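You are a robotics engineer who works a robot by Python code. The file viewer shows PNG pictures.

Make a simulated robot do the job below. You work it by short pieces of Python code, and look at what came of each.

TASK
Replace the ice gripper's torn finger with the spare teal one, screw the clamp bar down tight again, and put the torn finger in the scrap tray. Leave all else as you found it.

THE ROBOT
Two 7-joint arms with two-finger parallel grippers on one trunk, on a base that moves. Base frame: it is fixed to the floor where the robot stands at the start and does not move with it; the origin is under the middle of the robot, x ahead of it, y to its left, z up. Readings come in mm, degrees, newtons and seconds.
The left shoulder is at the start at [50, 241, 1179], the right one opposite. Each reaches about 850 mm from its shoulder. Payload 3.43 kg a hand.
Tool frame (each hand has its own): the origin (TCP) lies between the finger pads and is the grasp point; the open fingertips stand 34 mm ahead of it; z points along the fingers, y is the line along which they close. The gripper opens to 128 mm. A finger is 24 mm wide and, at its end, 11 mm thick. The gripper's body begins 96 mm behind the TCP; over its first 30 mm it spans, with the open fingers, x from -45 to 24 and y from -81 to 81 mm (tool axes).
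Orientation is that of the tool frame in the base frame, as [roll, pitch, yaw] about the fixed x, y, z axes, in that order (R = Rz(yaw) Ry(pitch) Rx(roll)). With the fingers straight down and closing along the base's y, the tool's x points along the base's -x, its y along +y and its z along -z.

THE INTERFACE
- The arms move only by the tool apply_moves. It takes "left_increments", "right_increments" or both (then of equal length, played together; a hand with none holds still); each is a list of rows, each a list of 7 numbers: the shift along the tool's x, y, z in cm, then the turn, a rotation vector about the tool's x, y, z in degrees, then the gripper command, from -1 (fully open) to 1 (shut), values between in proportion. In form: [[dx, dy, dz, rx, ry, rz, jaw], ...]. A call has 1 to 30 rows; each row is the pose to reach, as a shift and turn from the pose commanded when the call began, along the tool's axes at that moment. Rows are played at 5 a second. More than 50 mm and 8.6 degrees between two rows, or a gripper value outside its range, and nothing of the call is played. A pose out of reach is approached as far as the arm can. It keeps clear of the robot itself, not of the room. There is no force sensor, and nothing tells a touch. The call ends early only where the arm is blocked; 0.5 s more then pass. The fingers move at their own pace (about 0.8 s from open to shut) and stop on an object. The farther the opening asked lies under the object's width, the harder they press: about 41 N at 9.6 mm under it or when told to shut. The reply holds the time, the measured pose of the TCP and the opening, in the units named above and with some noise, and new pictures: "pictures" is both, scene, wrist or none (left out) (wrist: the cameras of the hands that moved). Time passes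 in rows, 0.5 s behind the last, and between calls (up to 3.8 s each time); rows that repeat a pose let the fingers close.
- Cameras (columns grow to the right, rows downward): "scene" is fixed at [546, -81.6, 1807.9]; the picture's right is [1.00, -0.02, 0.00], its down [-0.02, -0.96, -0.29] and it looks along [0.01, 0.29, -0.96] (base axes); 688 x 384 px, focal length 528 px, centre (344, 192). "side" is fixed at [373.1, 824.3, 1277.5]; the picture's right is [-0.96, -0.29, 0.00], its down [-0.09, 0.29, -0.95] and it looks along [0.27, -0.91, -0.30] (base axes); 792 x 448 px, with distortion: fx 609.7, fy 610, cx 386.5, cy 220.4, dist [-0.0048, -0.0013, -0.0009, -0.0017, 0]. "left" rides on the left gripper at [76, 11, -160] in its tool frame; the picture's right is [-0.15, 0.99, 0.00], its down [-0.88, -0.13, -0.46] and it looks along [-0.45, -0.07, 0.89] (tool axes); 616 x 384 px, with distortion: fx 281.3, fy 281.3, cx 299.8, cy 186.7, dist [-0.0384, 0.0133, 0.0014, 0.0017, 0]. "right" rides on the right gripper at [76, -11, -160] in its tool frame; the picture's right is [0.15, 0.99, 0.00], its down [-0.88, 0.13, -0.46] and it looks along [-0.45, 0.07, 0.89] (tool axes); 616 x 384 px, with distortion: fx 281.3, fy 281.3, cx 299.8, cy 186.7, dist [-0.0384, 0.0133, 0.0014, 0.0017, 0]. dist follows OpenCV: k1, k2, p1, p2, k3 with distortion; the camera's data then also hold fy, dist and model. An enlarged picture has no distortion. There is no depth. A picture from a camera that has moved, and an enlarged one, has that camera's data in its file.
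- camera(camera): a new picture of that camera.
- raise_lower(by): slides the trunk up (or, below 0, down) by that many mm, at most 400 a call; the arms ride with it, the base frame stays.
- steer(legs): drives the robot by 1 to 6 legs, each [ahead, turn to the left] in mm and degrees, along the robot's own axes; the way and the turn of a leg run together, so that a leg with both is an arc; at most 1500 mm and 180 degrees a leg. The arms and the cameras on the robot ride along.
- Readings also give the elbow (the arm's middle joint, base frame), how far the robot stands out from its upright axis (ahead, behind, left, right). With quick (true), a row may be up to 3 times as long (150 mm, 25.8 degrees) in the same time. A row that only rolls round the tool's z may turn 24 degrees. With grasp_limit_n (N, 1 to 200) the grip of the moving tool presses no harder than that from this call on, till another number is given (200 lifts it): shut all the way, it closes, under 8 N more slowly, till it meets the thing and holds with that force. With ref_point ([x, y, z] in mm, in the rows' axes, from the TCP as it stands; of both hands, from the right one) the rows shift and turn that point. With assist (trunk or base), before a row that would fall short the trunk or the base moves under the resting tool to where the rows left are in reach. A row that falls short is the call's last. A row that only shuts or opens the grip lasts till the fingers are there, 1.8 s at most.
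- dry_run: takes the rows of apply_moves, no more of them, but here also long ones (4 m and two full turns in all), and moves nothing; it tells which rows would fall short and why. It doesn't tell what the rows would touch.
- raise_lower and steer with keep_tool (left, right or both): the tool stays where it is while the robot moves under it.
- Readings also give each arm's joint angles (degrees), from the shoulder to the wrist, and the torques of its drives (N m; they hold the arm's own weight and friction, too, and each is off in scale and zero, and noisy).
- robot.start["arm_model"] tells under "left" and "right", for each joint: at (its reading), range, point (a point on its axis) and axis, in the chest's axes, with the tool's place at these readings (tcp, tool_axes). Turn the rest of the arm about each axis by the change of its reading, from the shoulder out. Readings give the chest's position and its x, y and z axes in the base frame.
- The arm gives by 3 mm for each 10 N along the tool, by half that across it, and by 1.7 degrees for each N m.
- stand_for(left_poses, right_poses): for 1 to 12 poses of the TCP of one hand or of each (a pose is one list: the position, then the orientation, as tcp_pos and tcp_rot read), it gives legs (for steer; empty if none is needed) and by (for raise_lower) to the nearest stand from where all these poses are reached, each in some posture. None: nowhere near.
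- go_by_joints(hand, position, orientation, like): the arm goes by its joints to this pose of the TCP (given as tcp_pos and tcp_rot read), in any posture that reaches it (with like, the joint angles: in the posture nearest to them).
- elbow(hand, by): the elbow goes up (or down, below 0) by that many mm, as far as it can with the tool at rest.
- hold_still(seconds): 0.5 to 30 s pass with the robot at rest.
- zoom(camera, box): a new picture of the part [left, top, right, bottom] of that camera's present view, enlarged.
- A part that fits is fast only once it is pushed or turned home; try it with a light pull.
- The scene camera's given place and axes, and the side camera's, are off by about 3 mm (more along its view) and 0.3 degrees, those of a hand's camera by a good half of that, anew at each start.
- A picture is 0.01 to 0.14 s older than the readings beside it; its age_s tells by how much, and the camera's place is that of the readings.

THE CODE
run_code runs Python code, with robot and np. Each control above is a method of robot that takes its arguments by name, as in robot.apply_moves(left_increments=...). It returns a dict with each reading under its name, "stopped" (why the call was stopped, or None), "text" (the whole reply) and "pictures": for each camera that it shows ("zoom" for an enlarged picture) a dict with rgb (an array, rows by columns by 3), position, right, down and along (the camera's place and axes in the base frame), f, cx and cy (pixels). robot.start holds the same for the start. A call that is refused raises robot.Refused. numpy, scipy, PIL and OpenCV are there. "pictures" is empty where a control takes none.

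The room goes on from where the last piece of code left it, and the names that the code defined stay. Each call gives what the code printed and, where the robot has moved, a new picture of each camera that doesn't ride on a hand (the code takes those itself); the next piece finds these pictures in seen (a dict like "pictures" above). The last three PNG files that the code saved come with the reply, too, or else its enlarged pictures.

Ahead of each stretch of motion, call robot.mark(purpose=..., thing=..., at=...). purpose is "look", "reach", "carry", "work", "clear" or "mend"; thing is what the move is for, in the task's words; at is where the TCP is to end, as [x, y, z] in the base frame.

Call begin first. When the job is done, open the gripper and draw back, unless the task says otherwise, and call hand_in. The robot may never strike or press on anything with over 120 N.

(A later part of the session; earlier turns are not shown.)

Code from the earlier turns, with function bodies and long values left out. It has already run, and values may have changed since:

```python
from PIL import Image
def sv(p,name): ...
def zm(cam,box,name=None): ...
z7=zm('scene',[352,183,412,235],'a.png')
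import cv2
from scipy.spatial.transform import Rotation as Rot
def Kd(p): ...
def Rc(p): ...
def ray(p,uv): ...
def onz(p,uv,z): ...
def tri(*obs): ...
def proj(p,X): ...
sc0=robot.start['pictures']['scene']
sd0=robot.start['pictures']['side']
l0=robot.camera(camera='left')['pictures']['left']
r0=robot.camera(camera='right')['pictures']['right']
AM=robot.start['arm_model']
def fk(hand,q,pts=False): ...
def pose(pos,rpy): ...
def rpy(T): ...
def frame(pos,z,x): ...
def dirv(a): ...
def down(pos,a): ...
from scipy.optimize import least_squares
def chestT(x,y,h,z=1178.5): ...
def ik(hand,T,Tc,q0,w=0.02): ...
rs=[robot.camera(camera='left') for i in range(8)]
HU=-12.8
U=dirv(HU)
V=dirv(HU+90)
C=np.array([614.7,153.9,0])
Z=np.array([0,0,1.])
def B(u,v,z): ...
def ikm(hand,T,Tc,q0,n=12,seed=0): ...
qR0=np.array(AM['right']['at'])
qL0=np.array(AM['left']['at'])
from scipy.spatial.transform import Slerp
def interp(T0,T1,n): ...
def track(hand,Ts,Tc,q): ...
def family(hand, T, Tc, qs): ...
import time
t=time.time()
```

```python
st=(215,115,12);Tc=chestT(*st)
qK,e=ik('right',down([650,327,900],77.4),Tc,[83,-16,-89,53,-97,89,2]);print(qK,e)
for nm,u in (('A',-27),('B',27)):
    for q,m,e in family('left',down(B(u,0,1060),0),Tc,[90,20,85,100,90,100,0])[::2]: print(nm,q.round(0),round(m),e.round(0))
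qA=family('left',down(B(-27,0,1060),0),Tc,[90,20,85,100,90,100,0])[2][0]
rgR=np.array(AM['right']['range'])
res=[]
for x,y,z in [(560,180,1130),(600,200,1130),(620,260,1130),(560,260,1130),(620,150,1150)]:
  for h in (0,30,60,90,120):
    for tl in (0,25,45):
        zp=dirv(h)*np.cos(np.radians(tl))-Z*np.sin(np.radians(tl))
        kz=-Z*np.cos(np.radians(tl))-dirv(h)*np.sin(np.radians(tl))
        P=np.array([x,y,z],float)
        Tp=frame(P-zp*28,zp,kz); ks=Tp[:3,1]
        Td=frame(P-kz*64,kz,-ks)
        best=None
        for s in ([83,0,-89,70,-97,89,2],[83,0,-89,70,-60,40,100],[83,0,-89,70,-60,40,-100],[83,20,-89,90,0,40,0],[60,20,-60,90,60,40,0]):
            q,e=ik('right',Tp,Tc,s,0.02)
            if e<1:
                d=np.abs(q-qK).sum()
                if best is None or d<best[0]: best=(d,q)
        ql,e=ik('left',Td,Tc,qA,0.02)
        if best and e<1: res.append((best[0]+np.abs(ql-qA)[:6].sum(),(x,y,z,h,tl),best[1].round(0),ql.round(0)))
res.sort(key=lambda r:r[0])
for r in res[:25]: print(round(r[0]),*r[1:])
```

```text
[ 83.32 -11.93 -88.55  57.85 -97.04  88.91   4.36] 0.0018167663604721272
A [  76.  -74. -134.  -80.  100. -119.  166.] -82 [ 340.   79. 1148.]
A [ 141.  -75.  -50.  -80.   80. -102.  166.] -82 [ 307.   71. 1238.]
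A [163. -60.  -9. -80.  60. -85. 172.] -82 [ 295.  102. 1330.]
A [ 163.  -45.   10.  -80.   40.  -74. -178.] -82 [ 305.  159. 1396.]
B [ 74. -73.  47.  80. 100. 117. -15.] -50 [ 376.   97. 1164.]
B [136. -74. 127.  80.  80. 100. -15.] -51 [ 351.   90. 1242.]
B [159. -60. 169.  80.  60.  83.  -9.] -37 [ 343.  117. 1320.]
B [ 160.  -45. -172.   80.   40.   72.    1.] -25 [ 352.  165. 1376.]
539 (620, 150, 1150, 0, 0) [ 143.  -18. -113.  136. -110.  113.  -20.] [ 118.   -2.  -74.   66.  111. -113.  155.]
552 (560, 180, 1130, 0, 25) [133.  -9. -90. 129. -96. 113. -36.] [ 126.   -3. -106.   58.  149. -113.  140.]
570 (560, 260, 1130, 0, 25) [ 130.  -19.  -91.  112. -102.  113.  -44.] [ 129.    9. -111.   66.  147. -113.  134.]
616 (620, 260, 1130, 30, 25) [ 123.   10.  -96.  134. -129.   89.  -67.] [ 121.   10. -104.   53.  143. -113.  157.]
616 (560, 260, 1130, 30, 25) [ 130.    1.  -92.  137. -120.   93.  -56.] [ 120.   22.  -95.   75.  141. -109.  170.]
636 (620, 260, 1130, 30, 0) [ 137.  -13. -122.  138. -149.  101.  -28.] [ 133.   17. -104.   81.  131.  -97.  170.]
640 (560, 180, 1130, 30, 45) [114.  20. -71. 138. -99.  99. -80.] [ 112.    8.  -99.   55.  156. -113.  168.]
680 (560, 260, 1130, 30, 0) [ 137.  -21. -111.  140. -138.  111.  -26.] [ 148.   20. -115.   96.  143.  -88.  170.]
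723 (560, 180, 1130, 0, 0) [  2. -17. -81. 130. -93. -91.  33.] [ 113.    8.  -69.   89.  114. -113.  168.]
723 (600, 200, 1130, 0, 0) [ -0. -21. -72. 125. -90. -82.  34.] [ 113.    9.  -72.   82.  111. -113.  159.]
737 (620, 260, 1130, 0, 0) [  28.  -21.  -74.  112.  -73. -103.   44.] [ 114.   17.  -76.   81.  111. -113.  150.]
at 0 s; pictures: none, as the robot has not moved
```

```python
def family(hand,T,Tc,qs,j5s=(-100,-90,-80,-70,-60,-50,-40,-30)):
    out=[];rg=np.array(AM[hand]['range']);Tt=np.linalg.inv(Tc)@T
    q=np.array(qs,float)
    for j5 in j5s:
        def f(x):
            qq=np.r_[x[:4],j5,x[4:]];F=fk(hand,qq)
            return np.r_[F[:3,3]-Tt[:3,3],300*Rot.from_matrix(F[:3,:3]@Tt[:3,:3].T).as_rotvec()]
        s=least_squares(f,np.r_[q[:4],q[5:]],method='lm',max_nfev=200)
        if np.linalg.norm(s.fun)<1:
            q=np.r_[s.x[:4],j5,s.x[4:]];q=(q+180)%360-180
            out.append((q.copy(),np.min(np.r_[q-rg[:,0],rg[:,1]-q]),(Tc@np.r_[fk(hand,q,True)[1][3],1])[:3]))
    return out
for nm,u in (('A',-27),('B',27)):
    for q,m,e in family('left',down(B(u,0,1060),-60),Tc,[90,10,-85,90,-90,100,0])[::2]: print(nm,q.round(0),round(m),e.round(0))
qA=family('left',down(B(-27,0,1060),-60),Tc,[90,10,-85,90,-90,100,0])[2][0]
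res=[]
for x,y,z in [(560,180,1080),(600,200,1080),(620,260,1080),(560,260,1080),(620,150,1130),(600,260,1020),(560,300,1020)]:
  for h in (15,30,45,60,75,90):
    for tl in (0,20,40):
        zp=dirv(h)*np.cos(np.radians(tl))-Z*np.sin(np.radians(tl))
        kz=-Z*np.cos(np.radians(tl))-dirv(h)*np.sin(np.radians(tl))
        P=np.array([x,y,z],float)
        Tp=frame(P-zp*28,zp,kz); ks=Tp[:3,1]
        Td=frame(P-kz*64,kz,-ks)
        best=None
        for s in ([83,0,-89,70,-97,89,2],[83,0,-89,70,-60,40,100],[83,0,-89,70,-60,40,-100],[83,20,-89,90,0,40,0],[60,20,-60,90,60,40,0],[60,20,-60,90,0,-40,180],[60,20,-60,90,-90,-20,-160]):
            q,e=ik('right',Tp,Tc,s,0.02)
            if e<1:
                d=np.abs(q-qK).sum()
                if best is None or d<best[0]: best=(d,q)
        ql,e=ik('left',Td,Tc,qA,0.02)
        if best and e<1: res.append((best[0]+np.abs(ql-qA)[:6].sum(),(x,y,z,h,tl),best[1].round(0),ql.round(0)))
res.sort(key=lambda r:r[0])
for r in res[:30]: print(round(r[0]),*r[1:])
```

```text
A [  79.   -2.  -56.   95. -100.  124.   18.] -9 [ 518.  400. 1130.]
A [ 99.   7. -78.  95. -80. 102.  18.] 13 [ 509.  442. 1230.]
A [ 121.    7. -102.   95.  -60.   81.   11.] 30 [ 473.  435. 1333.]
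A [ 137.    1. -120.   95.  -40.   67.   -2.] 24 [ 429.  393. 1400.]
B [  86.   -3.  -62.   80. -100.  117.    8.] -2 [ 523.  391. 1164.]
B [101.   2. -82.  80. -80. 100.   8.] 15 [ 513.  415. 1242.]
B [ 118.    1. -103.   80.  -60.   83.    2.] 24 [ 487.  405. 1320.]
B [ 132.   -5. -121.   80.  -40.   72.   -8.] 18 [ 454.  369. 1376.]
274 (600, 260, 1020, 15, 20) [ 121.  -20. -115.  125. -127.  102.  -33.] [ 98.  16. -78.  76. -67. 113. -20.]
282 (560, 260, 1080, 15, 20) [ 134.  -20. -102.  127. -113.  101.  -34.] [107.  20. -81.  82. -55. 113. -15.]
298 (560, 300, 1020, 30, 20) [ 123.  -21. -114.  130. -137.   97.  -36.] [ 92.  30. -71.  92. -66. 112.  -1.]
301 (560, 260, 1080, 30, 20) [ 129.   -9. -104.  140. -131.   98.  -41.] [102.  23. -73.  86. -58. 113.   2.]
302 (600, 260, 1020, 30, 20) [ 125.  -12. -121.  136. -144.   93.  -34.] [ 93.  20. -72.  80. -69. 112.  -4.]
309 (560, 300, 1020, 30, 40) [ 117.   -6. -101.  125. -121.   85.  -60.] [ 96.  27. -87.  71. -48. 113. -17.]
310 (600, 200, 1080, 15, 20) [ 127.   -6. -106.  139. -123.  105.  -36.] [108.   6. -83.  65. -57. 113. -18.]
311 (560, 300, 1020, 15, 40) [ 119.  -16.  -99.  115. -112.   94.  -51.] [ 107.   17. -107.   64.  -39.  113.  -37.]
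316 (620, 260, 1080, 15, 20) [ 127.  -11. -108.  126. -124.   99.  -42.] [112.  11. -91.  62. -55. 113. -29.]
317 (620, 260, 1080, 30, 0) [ 129.  -21. -129.  135. -152.  107.  -22.] [105.  18. -72.  89. -75. 112.   4.]
324 (560, 300, 1020, 45, 20) [ 125.  -12. -122.  138. -156.   85.  -37.] [ 92.  35. -71.  96. -65. 107.  12.]
330 (560, 260, 1080, 30, 40) [ 119.    4.  -90.  131. -113.   90.  -67.] [105.  21. -91.  67. -39. 113. -13.]
334 (620, 260, 1080, 30, 20) [ 128.   -0. -113.  137. -140.   88.  -47.] [106.  16. -81.  67. -60. 113. -11.]
342 (560, 300, 1020, 45, 40) [  89.    7.  -87.  132. -139.   93.  -91.] [ 84.  34. -68.  80. -56. 112.   2.]
344 (600, 260, 1020, 30, 40) [  93.    8.  -89.  131. -136.  100.  -80.] [ 99.  15. -93.  56. -46. 113. -22.]
351 (560, 260, 1080, 45, 40) [ 107.   15.  -84.  137. -121.   86.  -87.] [ 91.  28. -66.  77. -51. 113.  10.]
360 (600, 260, 1020, 45, 40) [  84.   19.  -83.  135. -140.   89. -100.] [ 86.  23. -68.  68. -60. 113.   0.]
362 (560, 260, 1080, 15, 40) [ 119.   -6.  -89.  122. -107.  102.  -56.] [ 120.    7. -122.   59.  -21.  113.  -42.]
372 (560, 300, 1020, 60, 40) [  84.   18.  -83.  134. -137.   78. -111.] [ 83.  43. -67.  90. -54. 102.  14.]
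374 (560, 180, 1080, 15, 40) [135.   6. -95. 139. -99.  89. -49.] [ 114.   -1. -110.   53.  -25.  113.  -31.]
377 (620, 260, 1080, 45, 40) [ 100.   22.  -82.  131. -125.   82. -101.] [101.  19. -85.  55. -45. 113.  -6.]
387 (560, 260, 1080, 60, 40) [  99.   27.  -79.  139. -120.   74. -109.] [ 89.  37. -64.  88. -51. 104.  23.]
389 (600, 200, 1080, 30, 40) [ 118.   20.  -92.  140. -116.   87.  -74.] [ 108.    5. -100.   49.  -33.  113.  -20.]
391 (600, 260, 1020, 15, 40) [ 116.   -5. -102.  122. -116.   93.  -54.] [ 112.   -0. -130.   45.  -21.  113.  -50.]
397 (600, 260, 1020, 60, 40) [  81.   30.  -79.  135. -133.   72. -120.] [ 84.  33. -67.  80. -58. 102.  14.]
406 (620, 260, 1080, 60, 40) [  95.   32.  -79.  130. -118.   67. -122.] [ 91.  27. -64.  70. -56. 109.  15.]
411 (620, 260, 1080, 60, 20) [  81.   40.  -83.  141. -156.   58. -111.] [ 99.  25. -69.  80. -65. 108.  24.]
411 (600, 200, 1080, 60, 40) [  93.   44.  -74.  141. -115.   68. -124.] [ 90.  24. -65.  78. -56. 102.  24.]
412 (600, 260, 1020, 90, 0) [  72.   50. -101.  119.   50.   16.   16.] [103.  23. -80. 100. -75. 103.  67.]
425 (620, 260, 1080, 75, 40) [  95.   38.  -80.  125. -103.   53. -149.] [ 89.  37. -64.  83. -56.  98.  30.]
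at 0 s; pictures: none, as the robot has not moved
```

```python
from PIL import ImageDraw
def rect(p,O,ex,ey,half,res=0.05):
    # picture of the plane through O, ex to the right, ey upward
    hx,hy=(half,half) if np.isscalar(half) else half
    xs=np.arange(-hx,hx,res)+res/2; ys=np.arange(hy,-hy,-res)-res/2
    X,Y=np.meshgrid(xs,ys); P=np.array(O)+X[...,None]*np.array(ex)+Y[...,None]*np.array(ey)
    K,d=Kd(p); Pc=(P-np.array(p['position']))@Rc(p); x=Pc[...,0]/Pc[...,2];y=Pc[...,1]/Pc[...,2]
    r2=x*x+y*y;k=1+d[0]*r2+d[1]*r2*r2
    xd=x*k+2*d[2]*x*y+d[3]*(r2+2*x*x);yd=y*k+d[2]*(r2+2*y*y)+2*d[3]*x*y
    return cv2.remap(p['rgb'],(K[0,0]*xd+K[0,2]).astype('f4'),(K[1,1]*yd+K[1,2]).astype('f4'),cv2.INTER_CUBIC)
def crop(p,uv,h,s):
    im=Image.fromarray(p['rgb']).crop((int(uv[0]-h),int(uv[1]-h),int(uv[0]+h),int(uv[1]+h)))
    return np.array(im.resize((2*h*s,2*h*s),Image.BICUBIC))
def gam(a,g=0.5): return (255*(a/255.)**g).astype('u1')
def save(a,n): Image.fromarray(a).save(n)
sA=onz(z7,(215,156),950.5); sB=onz(z7,(464.5,206),950.5); print(sA,sB,np.linalg.norm(sB-sA),np.degrees(np.arctan2(*(sB-sA)[1::-1])))
save(np.hstack([rect(z7,sA,[1,0,0],[0,1,0],8,0.03),rect(z7,sB,[1,0,0],[0,1,0],8,0.03)]),'a.png')
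zk=zm('side',[215,385,325,448])
save(gam(np.array(Image.fromarray(zk['rgb']).resize((1584,894),Image.BICUBIC))),'b.png')
zk2=zm('scene',[370,105,430,170])
save(gam(rect(zk2,[655,315,873],[1,0,0],[0,1,0],(50,60),0.125),0.6),'c.png')
```

```text
[585.35 159.78 950.5 ] [641.8  146.86 950.5 ] 57.9105006743675 -12.897537886639764
at 0 s; pictures: a.png, b.png, c.png
```

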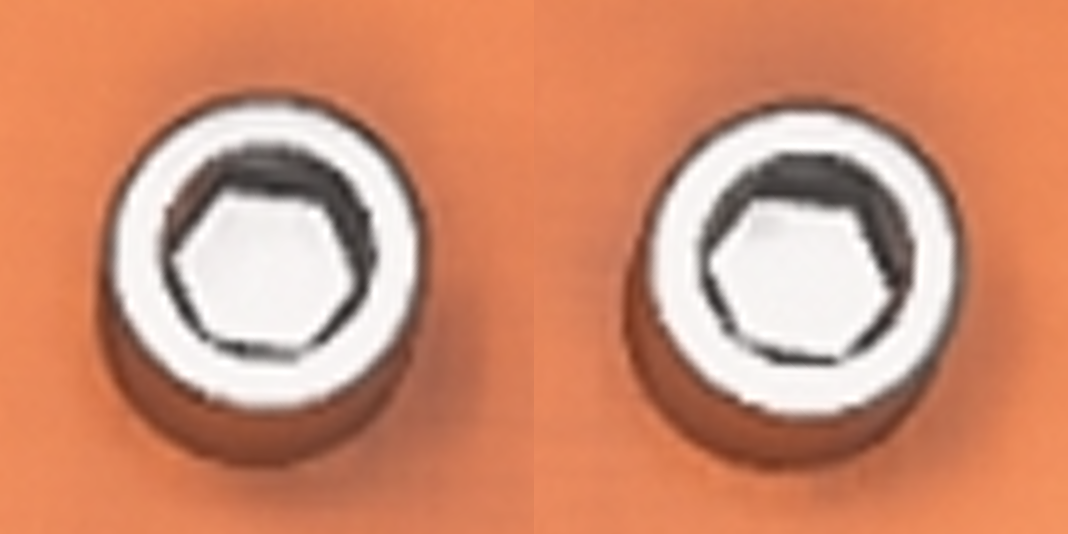

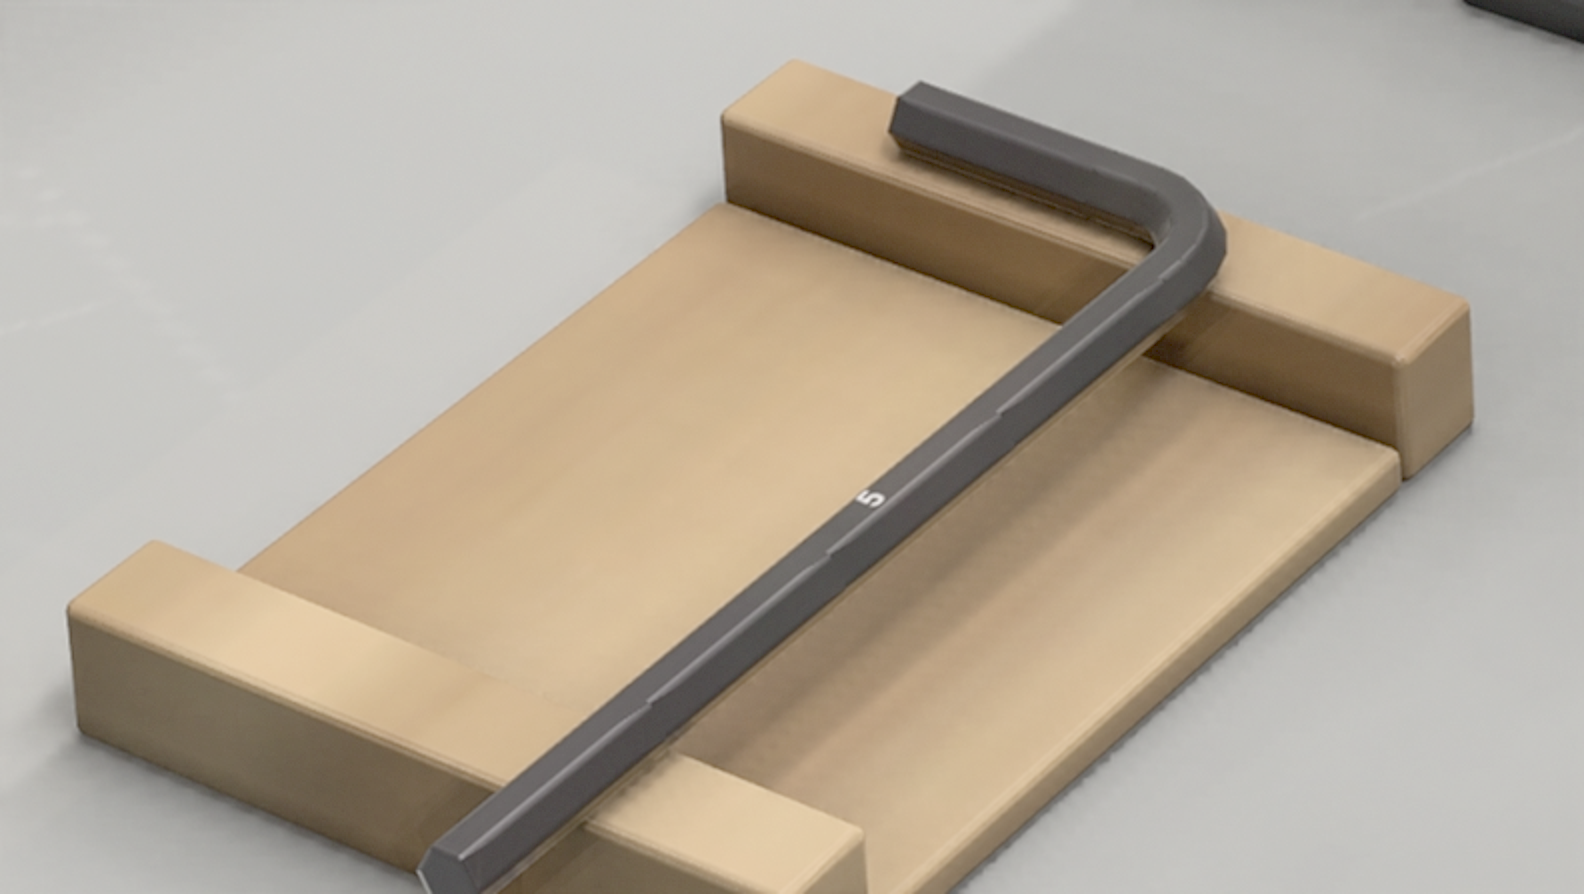

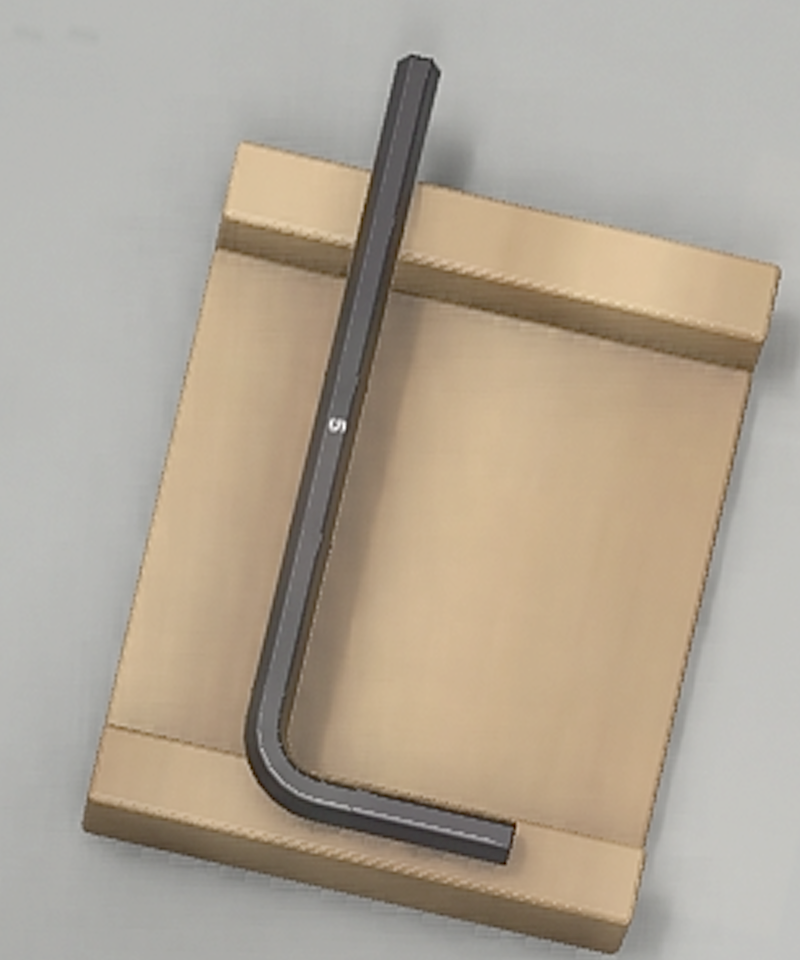

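```python
def arc(s,L,a):
    x,y,h=s;hr=np.radians(h);ar=np.radians(a)
    c=L*np.sinc(ar/2/np.pi); return np.array([x+c*np.cos(hr+ar/2),y+c*np.sin(hr+ar/2),h+a])
s0=np.array([-1.4,1.3,-0.2])
sol=least_squares(lambda p:(arc(arc(s0,p[0],p[1]),p[0],12.2-p[1])-[215,115,12])[:2],[120,50]).x
legs=[[round(sol[0],1),round(sol[1],1)],[round(sol[0],1),round(12.2-sol[1],1)]];print(legs)
robot.mark(purpose='reach',thing='hex key',at=[650,327,900])
R=robot.steer(legs=legs);print(R['text'])
```

```text
[[np.float64(125.5), np.float64(49.7)], [np.float64(125.5), np.float64(-37.5)]]
time_s: 4.7
left_tcp_pos: [494.3, 454.2, 1194.8]
left_tcp_rot: [180.0, 0.0, -167.7]
left_finger_gap: 127.8
left_joint angles: [-9.7, 135.6, 36.8, 108.2, -40.9, 92.5, -141.3]
left_joint torques: [7.19, 4.82, 3.91, -4.57, 0.07, 0.04, -0.06]
left_elbow: [217.9, 575.4, 1402.5]
right_tcp_pos: [585.4, 118.4, 1139.8]
right_tcp_rot: [179.9, 0.0, -167.8]
right_finger_gap: 128.1
right_joint angles: [100.8, 22.4, -64.8, 104.0, -71.7, 115.2, -92.0]
right_joint torques: [12.2, 0.47, 6.31, -0.49, -0.06, 0.07, 0.16]
right_elbow: [615.7, -150.9, 1244.1]
trunk travel left (down, up): [-350.0, 51.0]
robot x, y, heading: [213.0, 110.7, 12.3]
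stands out: [413.0, 280.0, 524.0, 407.0]
chest position: [211.6, 112.6, 1178.4]
chest axes: [[0.9772, 0.2124, -0.0004], [-0.2124, 0.9772, 0.0], [0.0004, 0.0001, 1.0]]
at 5 s; pictures: scene, side
```

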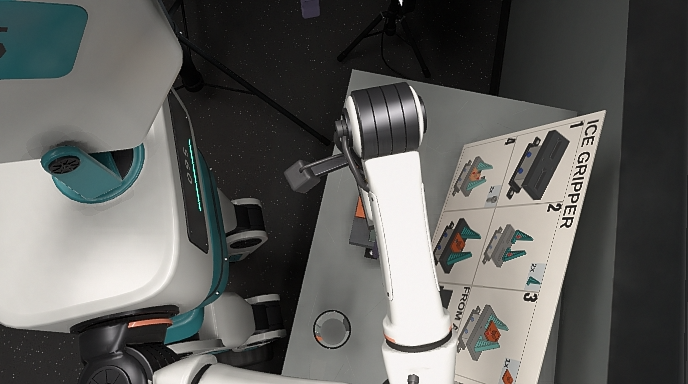

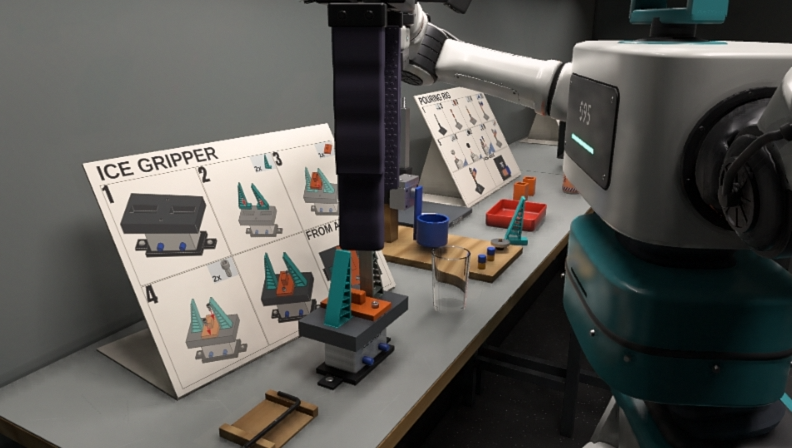

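```python
def meas(R,h): return pose(R[h+'_tcp_pos'],R[h+'_tcp_rot'])
def chest(R):
    T=np.eye(4);T[:3,:3]=np.array(R['chest axes']).T;T[:3,3]=R['chest position'];return T
CMD={h:meas(R,h) for h in('left','right')}; JAW={'left':-1.,'right':-1.}; LAST=R
def jaw(gap): return float(np.clip(1-2*gap/128.,-1,1))
def torows(h,Ts,js,T0=None):
    T0=CMD[h] if T0 is None else T0; rows=[]
    if np.isscalar(js): js=[js]*len(Ts)
    for T,j in zip(Ts,js):
        D=np.linalg.inv(T0)@T
        rows.append([float(x) for x in np.r_[D[:3,3]/10,Rot.from_matrix(D[:3,:3]).as_rotvec(degrees=True),j]])
    return rows
def go(left=None,right=None,lj=None,rj=None,dry=False,show=True,**kw):
    global LAST
    a={}
    n=max(len(left or []),len(right or []))
    seq={}
    for h,Ts,js in(('left',left,lj),('right',right,rj)):
        if Ts is None: continue
        js=JAW[h] if js is None else js
        js=[js]*len(Ts) if np.isscalar(js) else list(js)
        Ts=list(Ts)+[Ts[-1]]*(n-len(Ts)); js=js+[js[-1]]*(n-len(js))
        a[h+'_increments']=torows(h,Ts,js); seq[h]=(Ts[-1],js[-1])
    if dry:
        r=robot.dry_run(**a); print(r['text']); return r
    r=robot.apply_moves(**a,**kw); LAST=r
    for h,(T,j) in seq.items():
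        CMD[h]=T.copy();JAW[h]=j
        M=meas(r,h)
        if show: print(h,'pos',M[:3,3],'err',M[:3,3]-T[:3,3],'rot err',Rot.from_matrix(M[:3,:3]@T[:3,:3].T).as_rotvec(degrees=True),'gap',r[h+'_finger_gap'],'\n   q',np.array(r[h+'_joint angles']),'tq',np.array(r[h+'_joint torques']))
    if r['stopped']: print('STOPPED',r['stopped'],r['text'])
    return r
from scipy.interpolate import CubicSpline
def path(T0,way,step=35,dang=7.5,n=None,ease=True):
    # smooth path from T0 through the poses in way; rows limited in shift and turn
    W=[T0]+list(way); P=np.array([T[:3,3] for T in W]); Rs=Rot.from_matrix([T[:3,:3] for T in W])
    seg=[max(np.linalg.norm(P[i+1]-P[i])/step,np.degrees((Rs[i+1]*Rs[i].inv()).magnitude())/dang,1e-3) for i in range(len(W)-1)]
    s=np.r_[0,np.cumsum(seg)]
    from scipy.interpolate import PchipInterpolator
    f=PchipInterpolator(s,P) if len(W)>2 else (lambda t:P[0]+np.outer(np.array(t)/s[-1],P[1]-P[0])); g=Slerp(s,Rs)
    m=n or max(1,int(np.ceil(s[-1])))
    while True:
        t=np.linspace(0,1,m+1)
        if ease and m>3: t=t-0.35*np.sin(2*np.pi*t)/(2*np.pi)
        t=np.clip(t*s[-1],0,s[-1]); pp=f(t); rr=g(t)
        if np.linalg.norm(np.diff(pp,axis=0),axis=1).max()<48 and np.degrees((rr[1:]*rr[:-1].inv()).magnitude()).max()<8.45: break
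        m+=1
    o=[]
    for p_,r_ in zip(pp[1:],rr[1:]):
        T=np.eye(4);T[:3,:3]=r_.as_matrix();T[:3,3]=p_;o.append(T)
    return o
def shift(T,d): T=T.copy();T[:3,3]+=np.array(d,float);return T
def tshift(T,d): T=T.copy();T[:3,3]+=T[:3,:3]@np.array(d,float);return T
def cam(c): return robot.camera(camera=c)['pictures'][c]
def zat(c,X,w,p=None,name=None):
    p=p or cam(c); u,v=proj(p,X)[0]; H,Wd=p['rgb'].shape[:2]; h=w*H/Wd
    x0=np.clip(u-w/2,0,Wd-w);y0=np.clip(v-h/2,0,H-h)
    return zm(c,[float(x0),float(y0),float(x0+w),float(y0+h)],name)
r1=cam('right'); l1=cam('left')
save(np.vstack([r1['rgb'],l1['rgb']]),'a.png')
zr2=zat('right',B(0,0,950),180,r1,'b.png')
# key frame
KE=np.array([657.5,367.2,873.]);KC=np.array([637.5,276.6,873.]);kz0=(KE-KC)/np.linalg.norm(KE-KC)
TK=down(KC+kz0*50+Z*(34-6),77.6)
def handover(P,h,tl):
    zp=dirv(h)*np.cos(np.radians(tl))-Z*np.sin(np.radians(tl)); kz=-Z*np.cos(np.radians(tl))-dirv(h)*np.sin(np.radians(tl))
    Tp=frame(np.array(P)-zp*28,zp,kz); ks=Tp[:3,1]
    return Tp,frame(np.array(P)-kz*(50-16+34)+ks*7,kz,-ks)
Tp,Td=handover([610,270,1085],65,42)
print(Tp,Td)
Tw=tshift(Td,[0,0,-60])
print(len(path(CMD['left'],[Tw])))
go(left=path(CMD['left'],[Tw]),dry=True)
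pr=path(CMD['right'],[shift(TK,[-10,-30,190]),shift(TK,[0,0,60])]);print(len(pr))
go(right=pr+[TK],dry=True)
```

```text
[[  -0.28   -0.91    0.31  601.21]
 [  -0.61    0.42    0.67  251.14]
 [  -0.74    0.     -0.67 1103.74]
 [   0.      0.      0.      1.  ]] [[   0.91   -0.31   -0.28  622.89]
 [  -0.42   -0.67   -0.61  314.2 ]
 [  -0.      0.67   -0.74 1135.53]
 [   0.      0.      0.      1.  ]]
24
left hand would fall short: row 16, 17, 18, 19, 20, 21 (row 16: joint 2, 6 at its end (1 is at the shoulder); short by 11.0 mm and 7.0 degrees; another posture of the arm reaches the last pose; with assist the robot looks for a place from which the rows are in reach)
23
every row is in reach
at 5 s; pictures: scene, side, a.png, b.png
```

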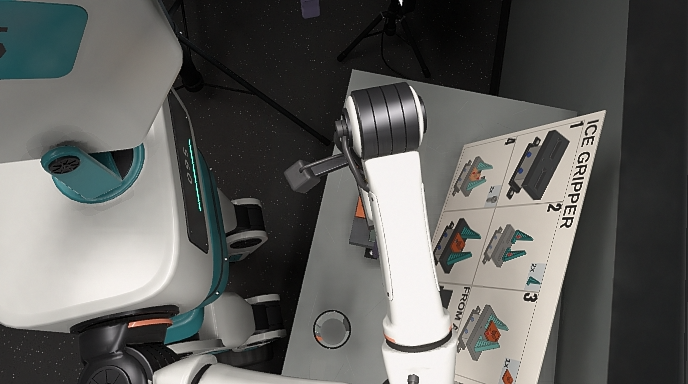

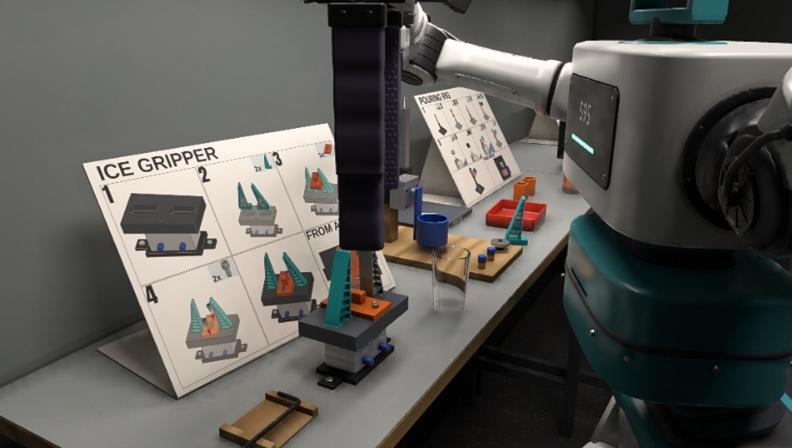

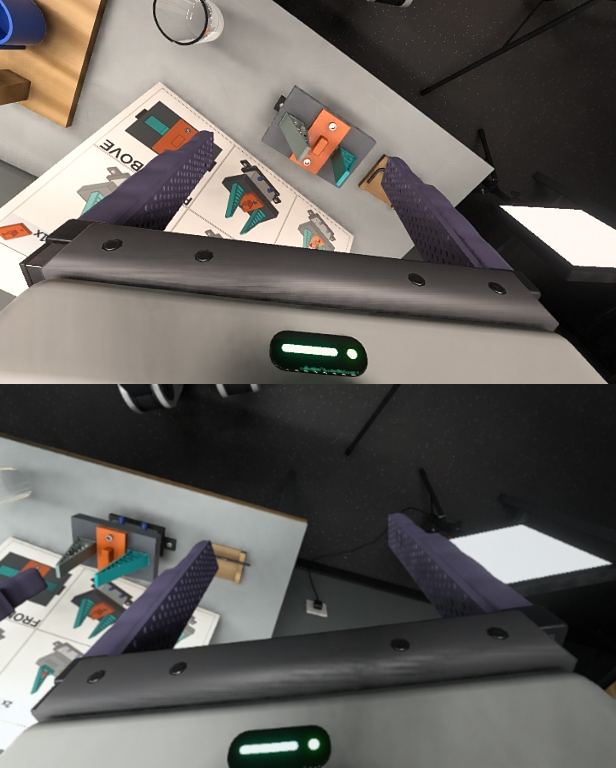

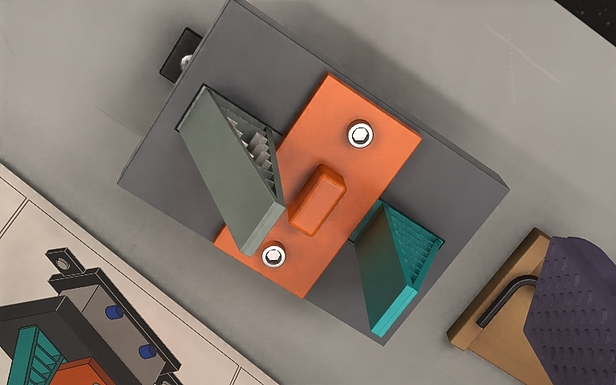

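```python
Tc=chest(LAST)
for P,h,tl in [([610,270,1085],65,42),([600,280,1060],65,40),([600,280,1060],75,35),([600,290,1050],60,35),([590,290,1060],75,45)]:
    Tp,Td=handover(P,h,tl);print(P,h,tl)
    for q,m,e in family('right',Tp,Tc,[90,30,-80,125,-110,60,-130],(-100,-115,-130,-145)): print('  R',q.round(0),round(m),e.round(0))
    for q,m,e in family('left',Td,Tc,[89,37,-64,83,-56,98,30],(-70,-55,-40,-25)): print('  L',q.round(0),round(m),e.round(0))
    for q,m,e in family('left',shift(tshift(Td,[0,0,-60]),[-30,150,0]),Tc,[89,37,-64,83,-56,98,30],(-70,-55,-40)): print('  Lw',q.round(0),round(m),e.round(0))
```

```text
[610, 270, 1085] 65 42
  R [  86.   28.  -68.  127. -115.   74. -134.] 17 [ 615. -179. 1166.]
  R [  59.    9.  -42.  127. -130.  102. -151.] 13 [ 584.  -92. 1031.]
  R [  47.   -7.  -30.  127. -145.  116. -167.] -1 [532. -16. 981.]
  L [ 77.  24. -37.  75. -70. 120.  27.] -5 [ 464.  530. 1126.]
  L [ 88.  33. -61.  75. -55. 108.  20.] 7 [ 442.  565. 1179.]
  L [103.  36. -87.  75. -40.  98.  11.] 17 [ 423.  576. 1239.]
  L [ 118.   34. -111.   75.  -25.   91.    1.] 24 [ 409.  565. 1296.]
  Lw [ 92.  36. -47.  47. -70. 137.  -0.] -22 [ 425.  581. 1203.]
  Lw [101.  40. -71.  47. -55. 129.  -5.] -14 [ 407.  592. 1233.]
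  Lw [112.  41. -97.  47. -40. 123. -12.] -8 [ 394.  592. 1268.]
[600, 280, 1060] 65 40
  R [  63.   18.  -54.  130. -130.   88. -142.] 14 [ 596. -134. 1055.]
  R [  44.   -1.  -37.  130. -145.  107. -163.] 8 [530. -49. 967.]
  L [ 74.  27. -39.  81. -70. 118.  27.] -3 [ 450.  545. 1114.]
  L [ 87.  37. -64.  81. -55. 105.  19.] 10 [ 427.  580. 1175.]
  L [105.  39. -92.  81. -40.  94.   9.] 21 [ 409.  588. 1242.]
  L [ 120.   36. -117.   81.  -25.   87.   -2.] 28 [ 398.  573. 1302.]
  Lw [ 88.  40. -45.  55. -70. 135.   1.] -20 [ 410.  596. 1183.]
  Lw [ 99.  45. -72.  55. -55. 126.  -5.] -11 [ 389.  609. 1221.]
  Lw [ 113.   46. -101.   55.  -40.  119.  -13.] -4 [ 374.  608. 1265.]
[600, 280, 1060] 75 35
  R [ 127.   30. -121.  129. -130.   21. -108.] 15 [ 563. -201. 1338.]
  R [ 135.   25. -128.  129. -145.   16.  -88.] 15 [ 544. -183. 1372.]
  L [ 75.  33. -42.  91. -70. 112.  38.] 3 [ 432.  568. 1124.]
  L [ 93.  42. -70.  91. -55.  96.  30.] 19 [ 403.  601. 1198.]
  L [ 114.   44. -100.   91.  -40.   85.   19.] 30 [ 381.  601. 1270.]
  L [ 130.   39. -124.   91.  -25.   77.    8.] 23 [ 367.  578. 1331.]
  Lw [ 83.  45. -37.  70. -70. 131.  17.] -16 [ 388.  613. 1165.]
  Lw [ 99.  53. -69.  70. -55. 119.   9.] -4 [ 352.  632. 1216.]
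  Lw [ 121.   54. -106.   70.  -40.  109.   -1.] 6 [ 328.  629. 1276.]
[600, 290, 1050] 60 35
  R [  55.   14.  -55.  133. -145.   91. -141.] 11 [ 575. -117. 1013.]
  L [ 78.  28. -46.  80. -70. 119.  21.] -4 [ 452.  547. 1134.]
  L [ 93.  36. -72.  80. -55. 105.  13.] 10 [ 431.  576. 1197.]
  L [110.  37. -99.  80. -40.  95.   3.] 20 [ 414.  577. 1263.]
  L [ 124.   32. -122.   80.  -25.   88.   -7.] 25 [ 403.  556. 1321.]
  Lw [ 92.  40. -54.  56. -70. 134.  -6.] -19 [ 409.  596. 1198.]
  Lw [104.  44. -81.  56. -55. 124. -12.] -9 [ 389.  605. 1239.]
  Lw [ 118.   43. -110.   56.  -40.  117.  -20.] -2 [ 376.  599. 1284.]
[590, 290, 1060] 75 45
  R [ 116.   28. -102.  123. -100.   41. -136.] 21 [ 588. -182. 1301.]
  R [  73.   21.  -59.  123. -115.   81. -150.] 21 [ 611. -144. 1100.]
  R [  52.    3.  -39.  123. -130.  104. -165.] 7 [ 561.  -62. 1001.]
  R [  42.  -12.  -29.  123. -145.  117. -179.] -7 [505.   7. 967.]
  L [ 64.  31. -28.  89. -70. 116.  36.] -1 [ 421.  562. 1077.]
  L [ 79.  44. -55.  89. -55. 100.  28.] 15 [ 391.  608. 1144.]
  L [100.  49. -87.  89. -40.  88.  17.] 27 [ 370.  622. 1217.]
  L [ 120.   47. -116.   89.  -25.   81.    5.] 31 [ 359.  610. 1284.]
  Lw [ 77.  44. -29.  61. -70. 135.  12.] -20 [ 386.  612. 1145.]
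  Lw [ 89.  53. -57.  61. -55. 125.   5.] -10 [ 356.  633. 1186.]
  Lw [108.  56. -93.  61. -40. 116.  -4.] -1 [ 335.  637. 1236.]
at 5 s; pictures: none, as the robot has not moved
```

```python
Tp,Td=handover([595,290,1065],72,40)
Tlw=frame([575,500,1165],[-0.08,-0.25,-1],Td[:3,0])
fam=family('left',Tlw,Tc,[89,37,-64,83,-56,98,30],(-70,-55,-40))
for q,m,e in fam: print(q.round(0),round(m),e.round(0))
robot.mark(purpose='reach',thing='hex key (left hand, to take it over)',at=Tlw[:3,3].tolist())
R=robot.go_by_joints(hand='left',position=Tlw[:3,3].tolist(),orientation=rpy(Tlw).tolist(),like=fam[1][0].tolist());LAST=R
CMD['left']=Tlw.copy();print(R['text'])
```

```text
[100.  52. -63.  83. -70. 123.  13.] -8 [ 357.  629. 1221.]
[ 126.   54. -104.   83.  -55.  108.    5.] 7 [ 318.  626. 1293.]
[ 147.   46. -137.   83.  -40.   96.   -6.] 10 [ 297.  596. 1359.]
time_s: 9.9
left_tcp_pos: [576.2, 500.1, 1165.3]
left_tcp_rot: [165.2, 0.0, -18.0]
left_finger_gap: 127.8
left_joint angles: [125.3, 53.7, -102.3, 83.5, -55.5, 107.9, 5.3]
left_joint torques: [12.59, -4.41, 5.92, -1.62, 0.22, -0.08, -0.05]
left_elbow: [323.9, 628.4, 1292.4]
right_tcp_pos: [585.3, 118.4, 1139.8]
right_tcp_rot: [179.9, 0.0, -167.8]
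right_finger_gap: 128.1
right_joint angles: [100.3, 22.3, -64.5, 104.1, -72.0, 115.5, -91.8]
right_joint torques: [12.47, 0.89, 6.34, -0.31, -0.04, 0.05, 0.17]
right_elbow: [617.1, -149.7, 1241.7]
trunk travel left (down, up): [-350.0, 51.0]
robot x, y, heading: [213.2, 110.7, 12.2]
stands out: [544.0, 280.0, 544.0, 407.0]
chest position: [213.2, 113.5, 1180.2]
chest axes: [[0.9772, 0.2121, -0.0001], [-0.2121, 0.9772, 0.0], [0.0001, 0.0, 1.0]]
at 10 s; pictures: scene, side
```

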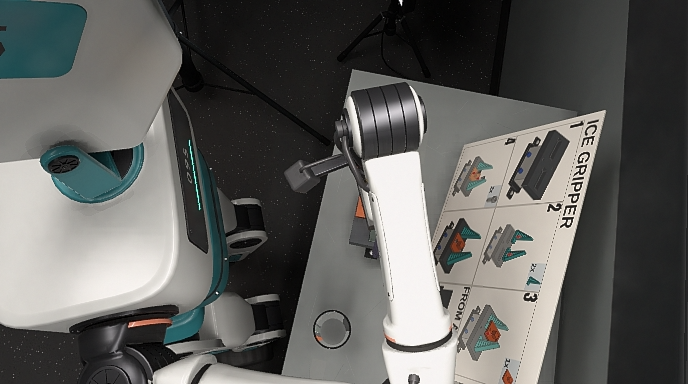

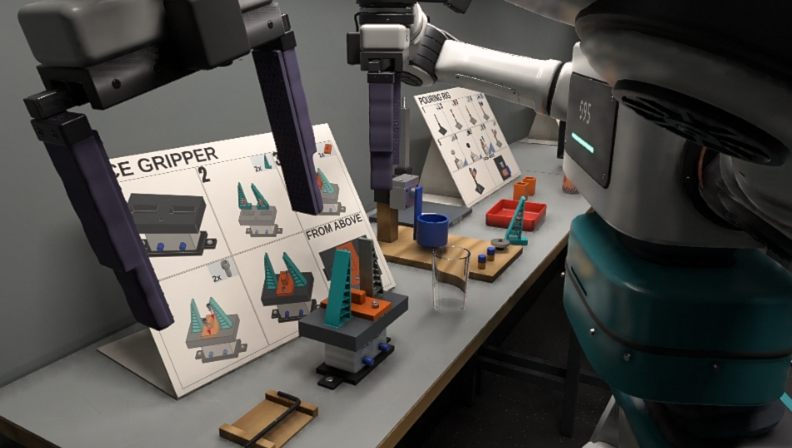

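```python
CMD['left']=Tlw.copy()
pr=path(CMD['right'],[down([632,245,1095],100),shift(TK,[-2,-8,95]),shift(TK,[0,0,30])])
print(len(pr)); r=go(right=pr,dry=True)
if 'every row' in r['text']:
    robot.mark(purpose='reach',thing='hex key',at=TK[:3,3].tolist())
    R=go(right=pr,rj=np.linspace(-1,jaw(28),len(pr)).tolist())
    r2=cam('right'); zr3=zat('right',KC+kz0*48,160,r2,'a.png')
    print(proj(zr3,[KE,KC,KC+kz0*50]))
```

```text
22
every row is in reach
right pos [647.9 325.4 930.1] err [-0.38 -0.02 -0.9 ] rot err [-0.08  0.12 -0.2 ] gap 28.2 
   q [ 100.8  -13.5 -109.7   58.7  -68.9   77.1    2.7] tq [14.58  2.15  5.69 -0.75 -0.13 -0.04  0.2 ]
[[341.47 -22.23]
 [278.56 386.32]
 [309.59 184.84]]
at 15 s; pictures: scene, side, a.png
```

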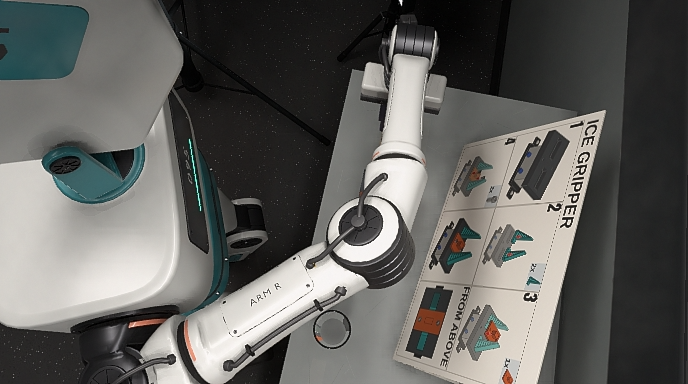

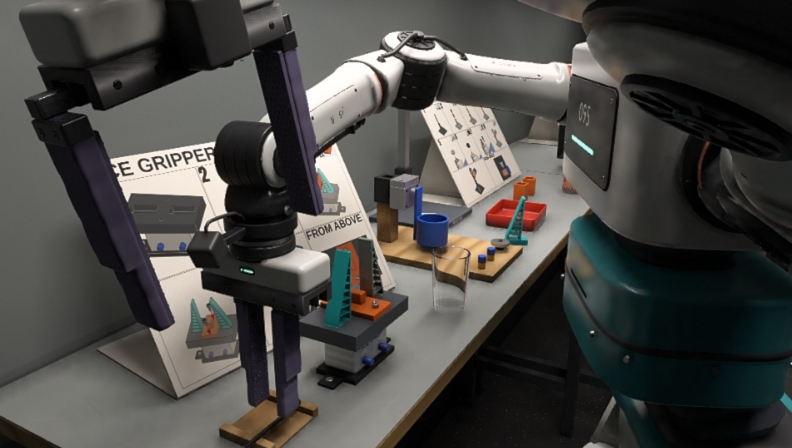

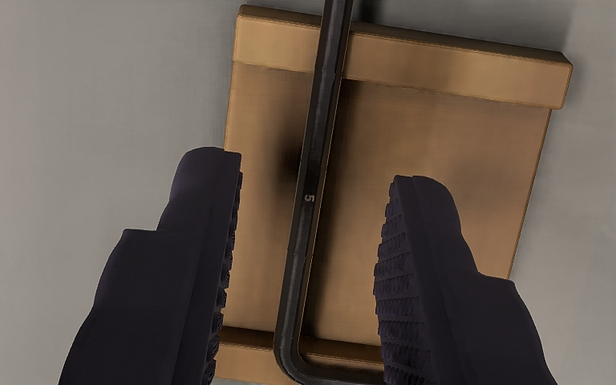

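```python
m5_scene=proj(zk2,[605+337*.125,375-425*.125,873])[0]
print('5:',tri((zr3,(309.5,198.5)),(zk,(871/2,498/2))),tri((zr3,(309.5,198.5)),(zk2,m5_scene)),tri((zk,(871/2,498/2)),(zk2,m5_scene)))
M=meas(LAST,'right')
zz=zat('side',M[:3,3]-Z*45,130)
im=Image.fromarray(gam(zz['rgb'],0.6));d=ImageDraw.Draw(im)
for y in(-14.1,14.1):
    for x in(-12,12):
        u,v=proj(zz,(M@[x,y,34,1])[:3])[0];d.ellipse([u-2,v-2,u+2,v+2],fill='red')
im.save('a.png')
```

```text
5: (array([647.73, 323.84, 878.1 ]), [0.58, 0.58]) (array([647.61, 322.15, 872.22]), [0.41, 0.41]) (array([647.68, 320.9 , 876.19]), [0.95, 0.95])
at 15 s; pictures: a.png
```

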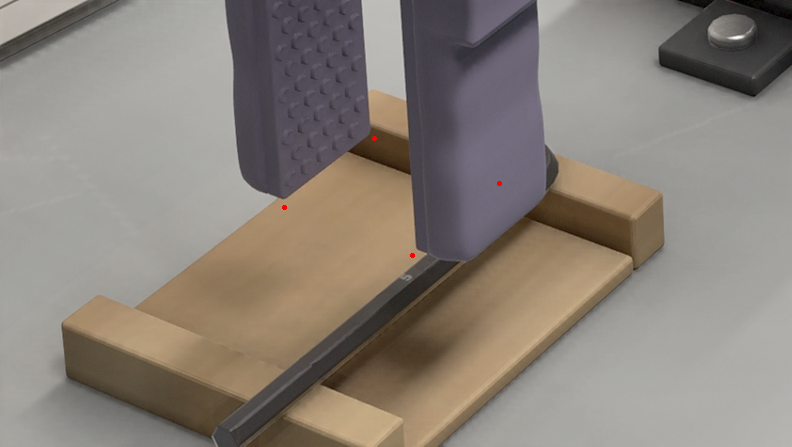

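```python
TK=shift(TK,[0.5,0,0.5])
R=go(right=[shift(TK,[0,0,14]),shift(TK,[0,0,3]),TK,TK,TK],rj=[jaw(28),jaw(22),jaw(20),jaw(20),1])
TKm=meas(R,'right'); TKc=TK.copy()
r3=cam('right'); zr4=zat('right',KC+kz0*48,160,r3)
robot.mark(purpose='carry',thing='hex key',at=Tp[:3,3].tolist())
R=go(right=[shift(TK,[0,0,6]),shift(TK,[0,0,25]),shift(TK,[0,0,50])])
zr5=zat('right',KC+kz0*48+Z*50,160)
save(gam(np.vstack([zr4['rgb'],zr5['rgb']]),0.7),'a.png')
zz=zat('side',KC+kz0*48+Z*50,140);save(gam(zz['rgb'],0.7),'b.png')
```

```text
right pos [649.7 324.5 900.4] err [ 0.92 -0.92 -1.1 ] rot err [-0.17  0.14 -0.3 ] gap 4.4 
   q [  97.6  -13.8 -111.6   57.9  -70.6   74.8    2.6] tq [14.34  1.36  5.62 -0.87 -0.08  0.01  0.17]
right pos [649.9 327.1 950. ] err [ 1.12  1.68 -1.5 ] rot err [-0.08  0.12 -0.3 ] gap 4.4 
   q [ 102.3  -13.5 -108.    57.6  -68.2   79.5    2.1] tq [14.13  2.1   5.6  -1.28 -0.02  0.13  0.11]
at 17 s; pictures: scene, side, a.png, b.png
```

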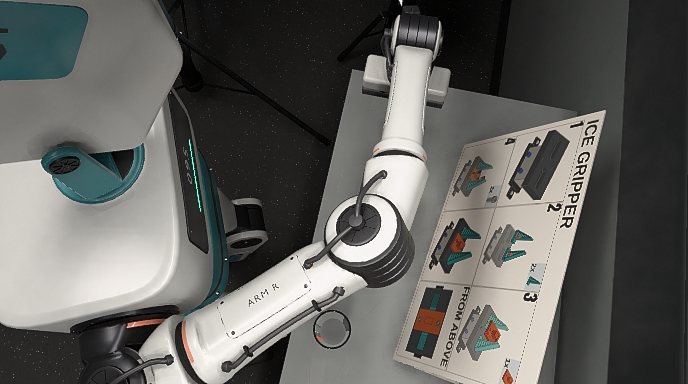

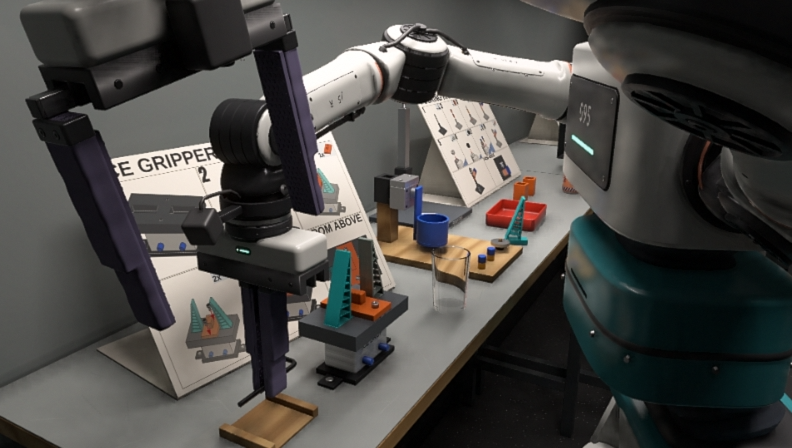

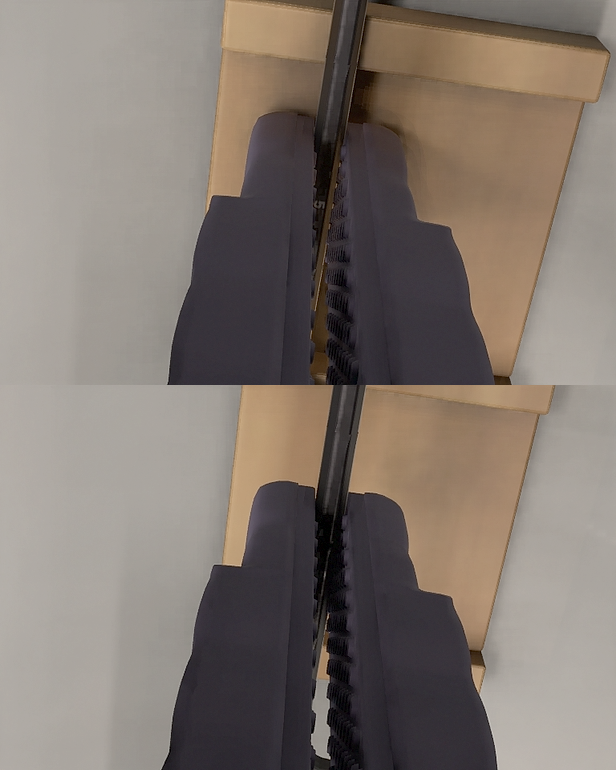

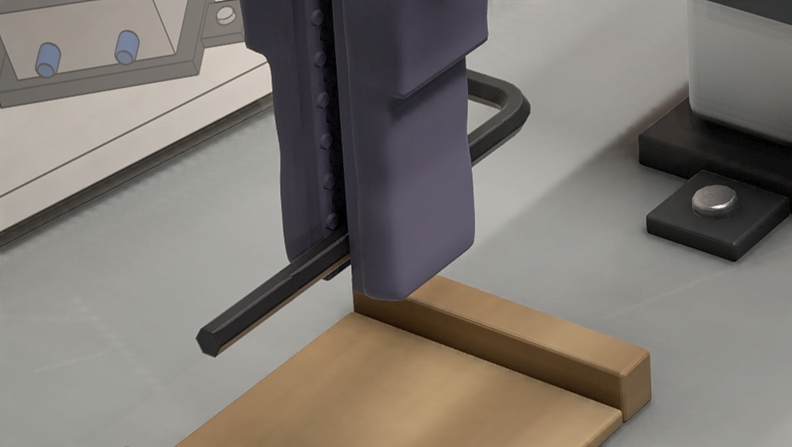

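```python
from scipy.spatial import cKDTree
def boxpts(x,y,z,s=10):
    g=[np.linspace(a,b,max(2,int(abs(b-a)/s)+1)) for a,b in(x,y,z)]
    return np.array(np.meshgrid(*g)).reshape(3,-1).T
def handpts(gap):
    P=[boxpts((-45,30),(-81,81),(-160,-96)),boxpts((50,125),(-35,35),(-215,-150)),boxpts((-45,45),(-45,45),(-280,-160))]
    for s in(1,-1):
        P+=[boxpts((-12,12),(s*gap/2,s*(gap/2+11)),(0,34),6),boxpts((-12,12),(s*gap/2,s*(gap/2+18)),(-96,0),8)]
    return np.vstack(P)
def tf(T,P): return np.asarray(P)@T[:3,:3].T+T[:3,3]
TB=pose(C,[0,0,HU])
sheet=np.array([np.array([783,300,860.])*(1-a)+np.array([630,-88,860.])*a+b*np.array([141,-57,266.]) for a in np.linspace(0,1,40) for b in np.linspace(0,1,30)])
ENV=np.vstack([tf(TB,boxpts((-42,42),(-66,66),(860,945),6)),tf(TB,boxpts((-10,10),(22,40),(945,1025),4)),tf(TB,boxpts((-10,10),(-40,-22),(945,1025),4)),sheet,boxpts((495,565),(-78,-8),(860,953)),boxpts((560,720),(-310,-220),(860,1010)),boxpts((660,720),(-500,-400),(860,1130))])
ET=cKDTree(ENV)
def clear(Ls,Rs,gl,gr):
    n=max(len(Ls),len(Rs));o=[]
    for i in range(n):
        a=tf(Ls[min(i,len(Ls)-1)],handpts(gl if np.isscalar(gl) else gl[min(i,len(gl)-1)]));b=tf(Rs[min(i,len(Rs)-1)],handpts(gr))
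        o.append((cKDTree(a).query(b)[0].min(),ET.query(a)[0].min(),ET.query(b)[0].min()))
    return np.array(o).round(0).T
w1=down([628,300,1030],115)
w2=frame([600,275,1075],dirv(72)*0.3-Z,dirv(185))
pr=path(CMD['right'],[w1,w2,Tp],dang=8.2);print(len(pr))
Tpre=tshift(Td,[0,0,-38])
pl=path(CMD['left'],[tshift(Td,[0,0,-95]),Tpre],n=12);pl=[CMD['left']]*(len(pr)-len(pl))+pl
gl=np.interp(np.arange(len(pl)),[0,5],[128,24])
print(clear(pl,pr,gl,5))
r=go(left=pl,right=pr,dry=True)
```

```text
30
[[ 60.  48.  36.  27.  33.  47.  44.  37.  34.  47.  67.  91. 106. 109. 116. 126. 132. 134. 133. 131. 127. 123. 118. 114. 111. 107.  96.  83.  71.  60.]
 [262. 269. 275. 282. 289. 297. 297. 297. 297. 297. 297. 297. 297. 297. 297. 297. 297. 297. 288. 279. 269. 257. 246. 234. 224. 215. 201. 187. 174. 163.]
 [ 92.  88.  83.  80.  78.  78.  79.  80.  81.  78.  75.  74.  73.  73.  74.  75.  76.  76.  75.  74.  73.  73.  73.  74.  74.  75.  76.  76.  77.  78.]]
every row is in reach
at 17 s; pictures: scene, side
```

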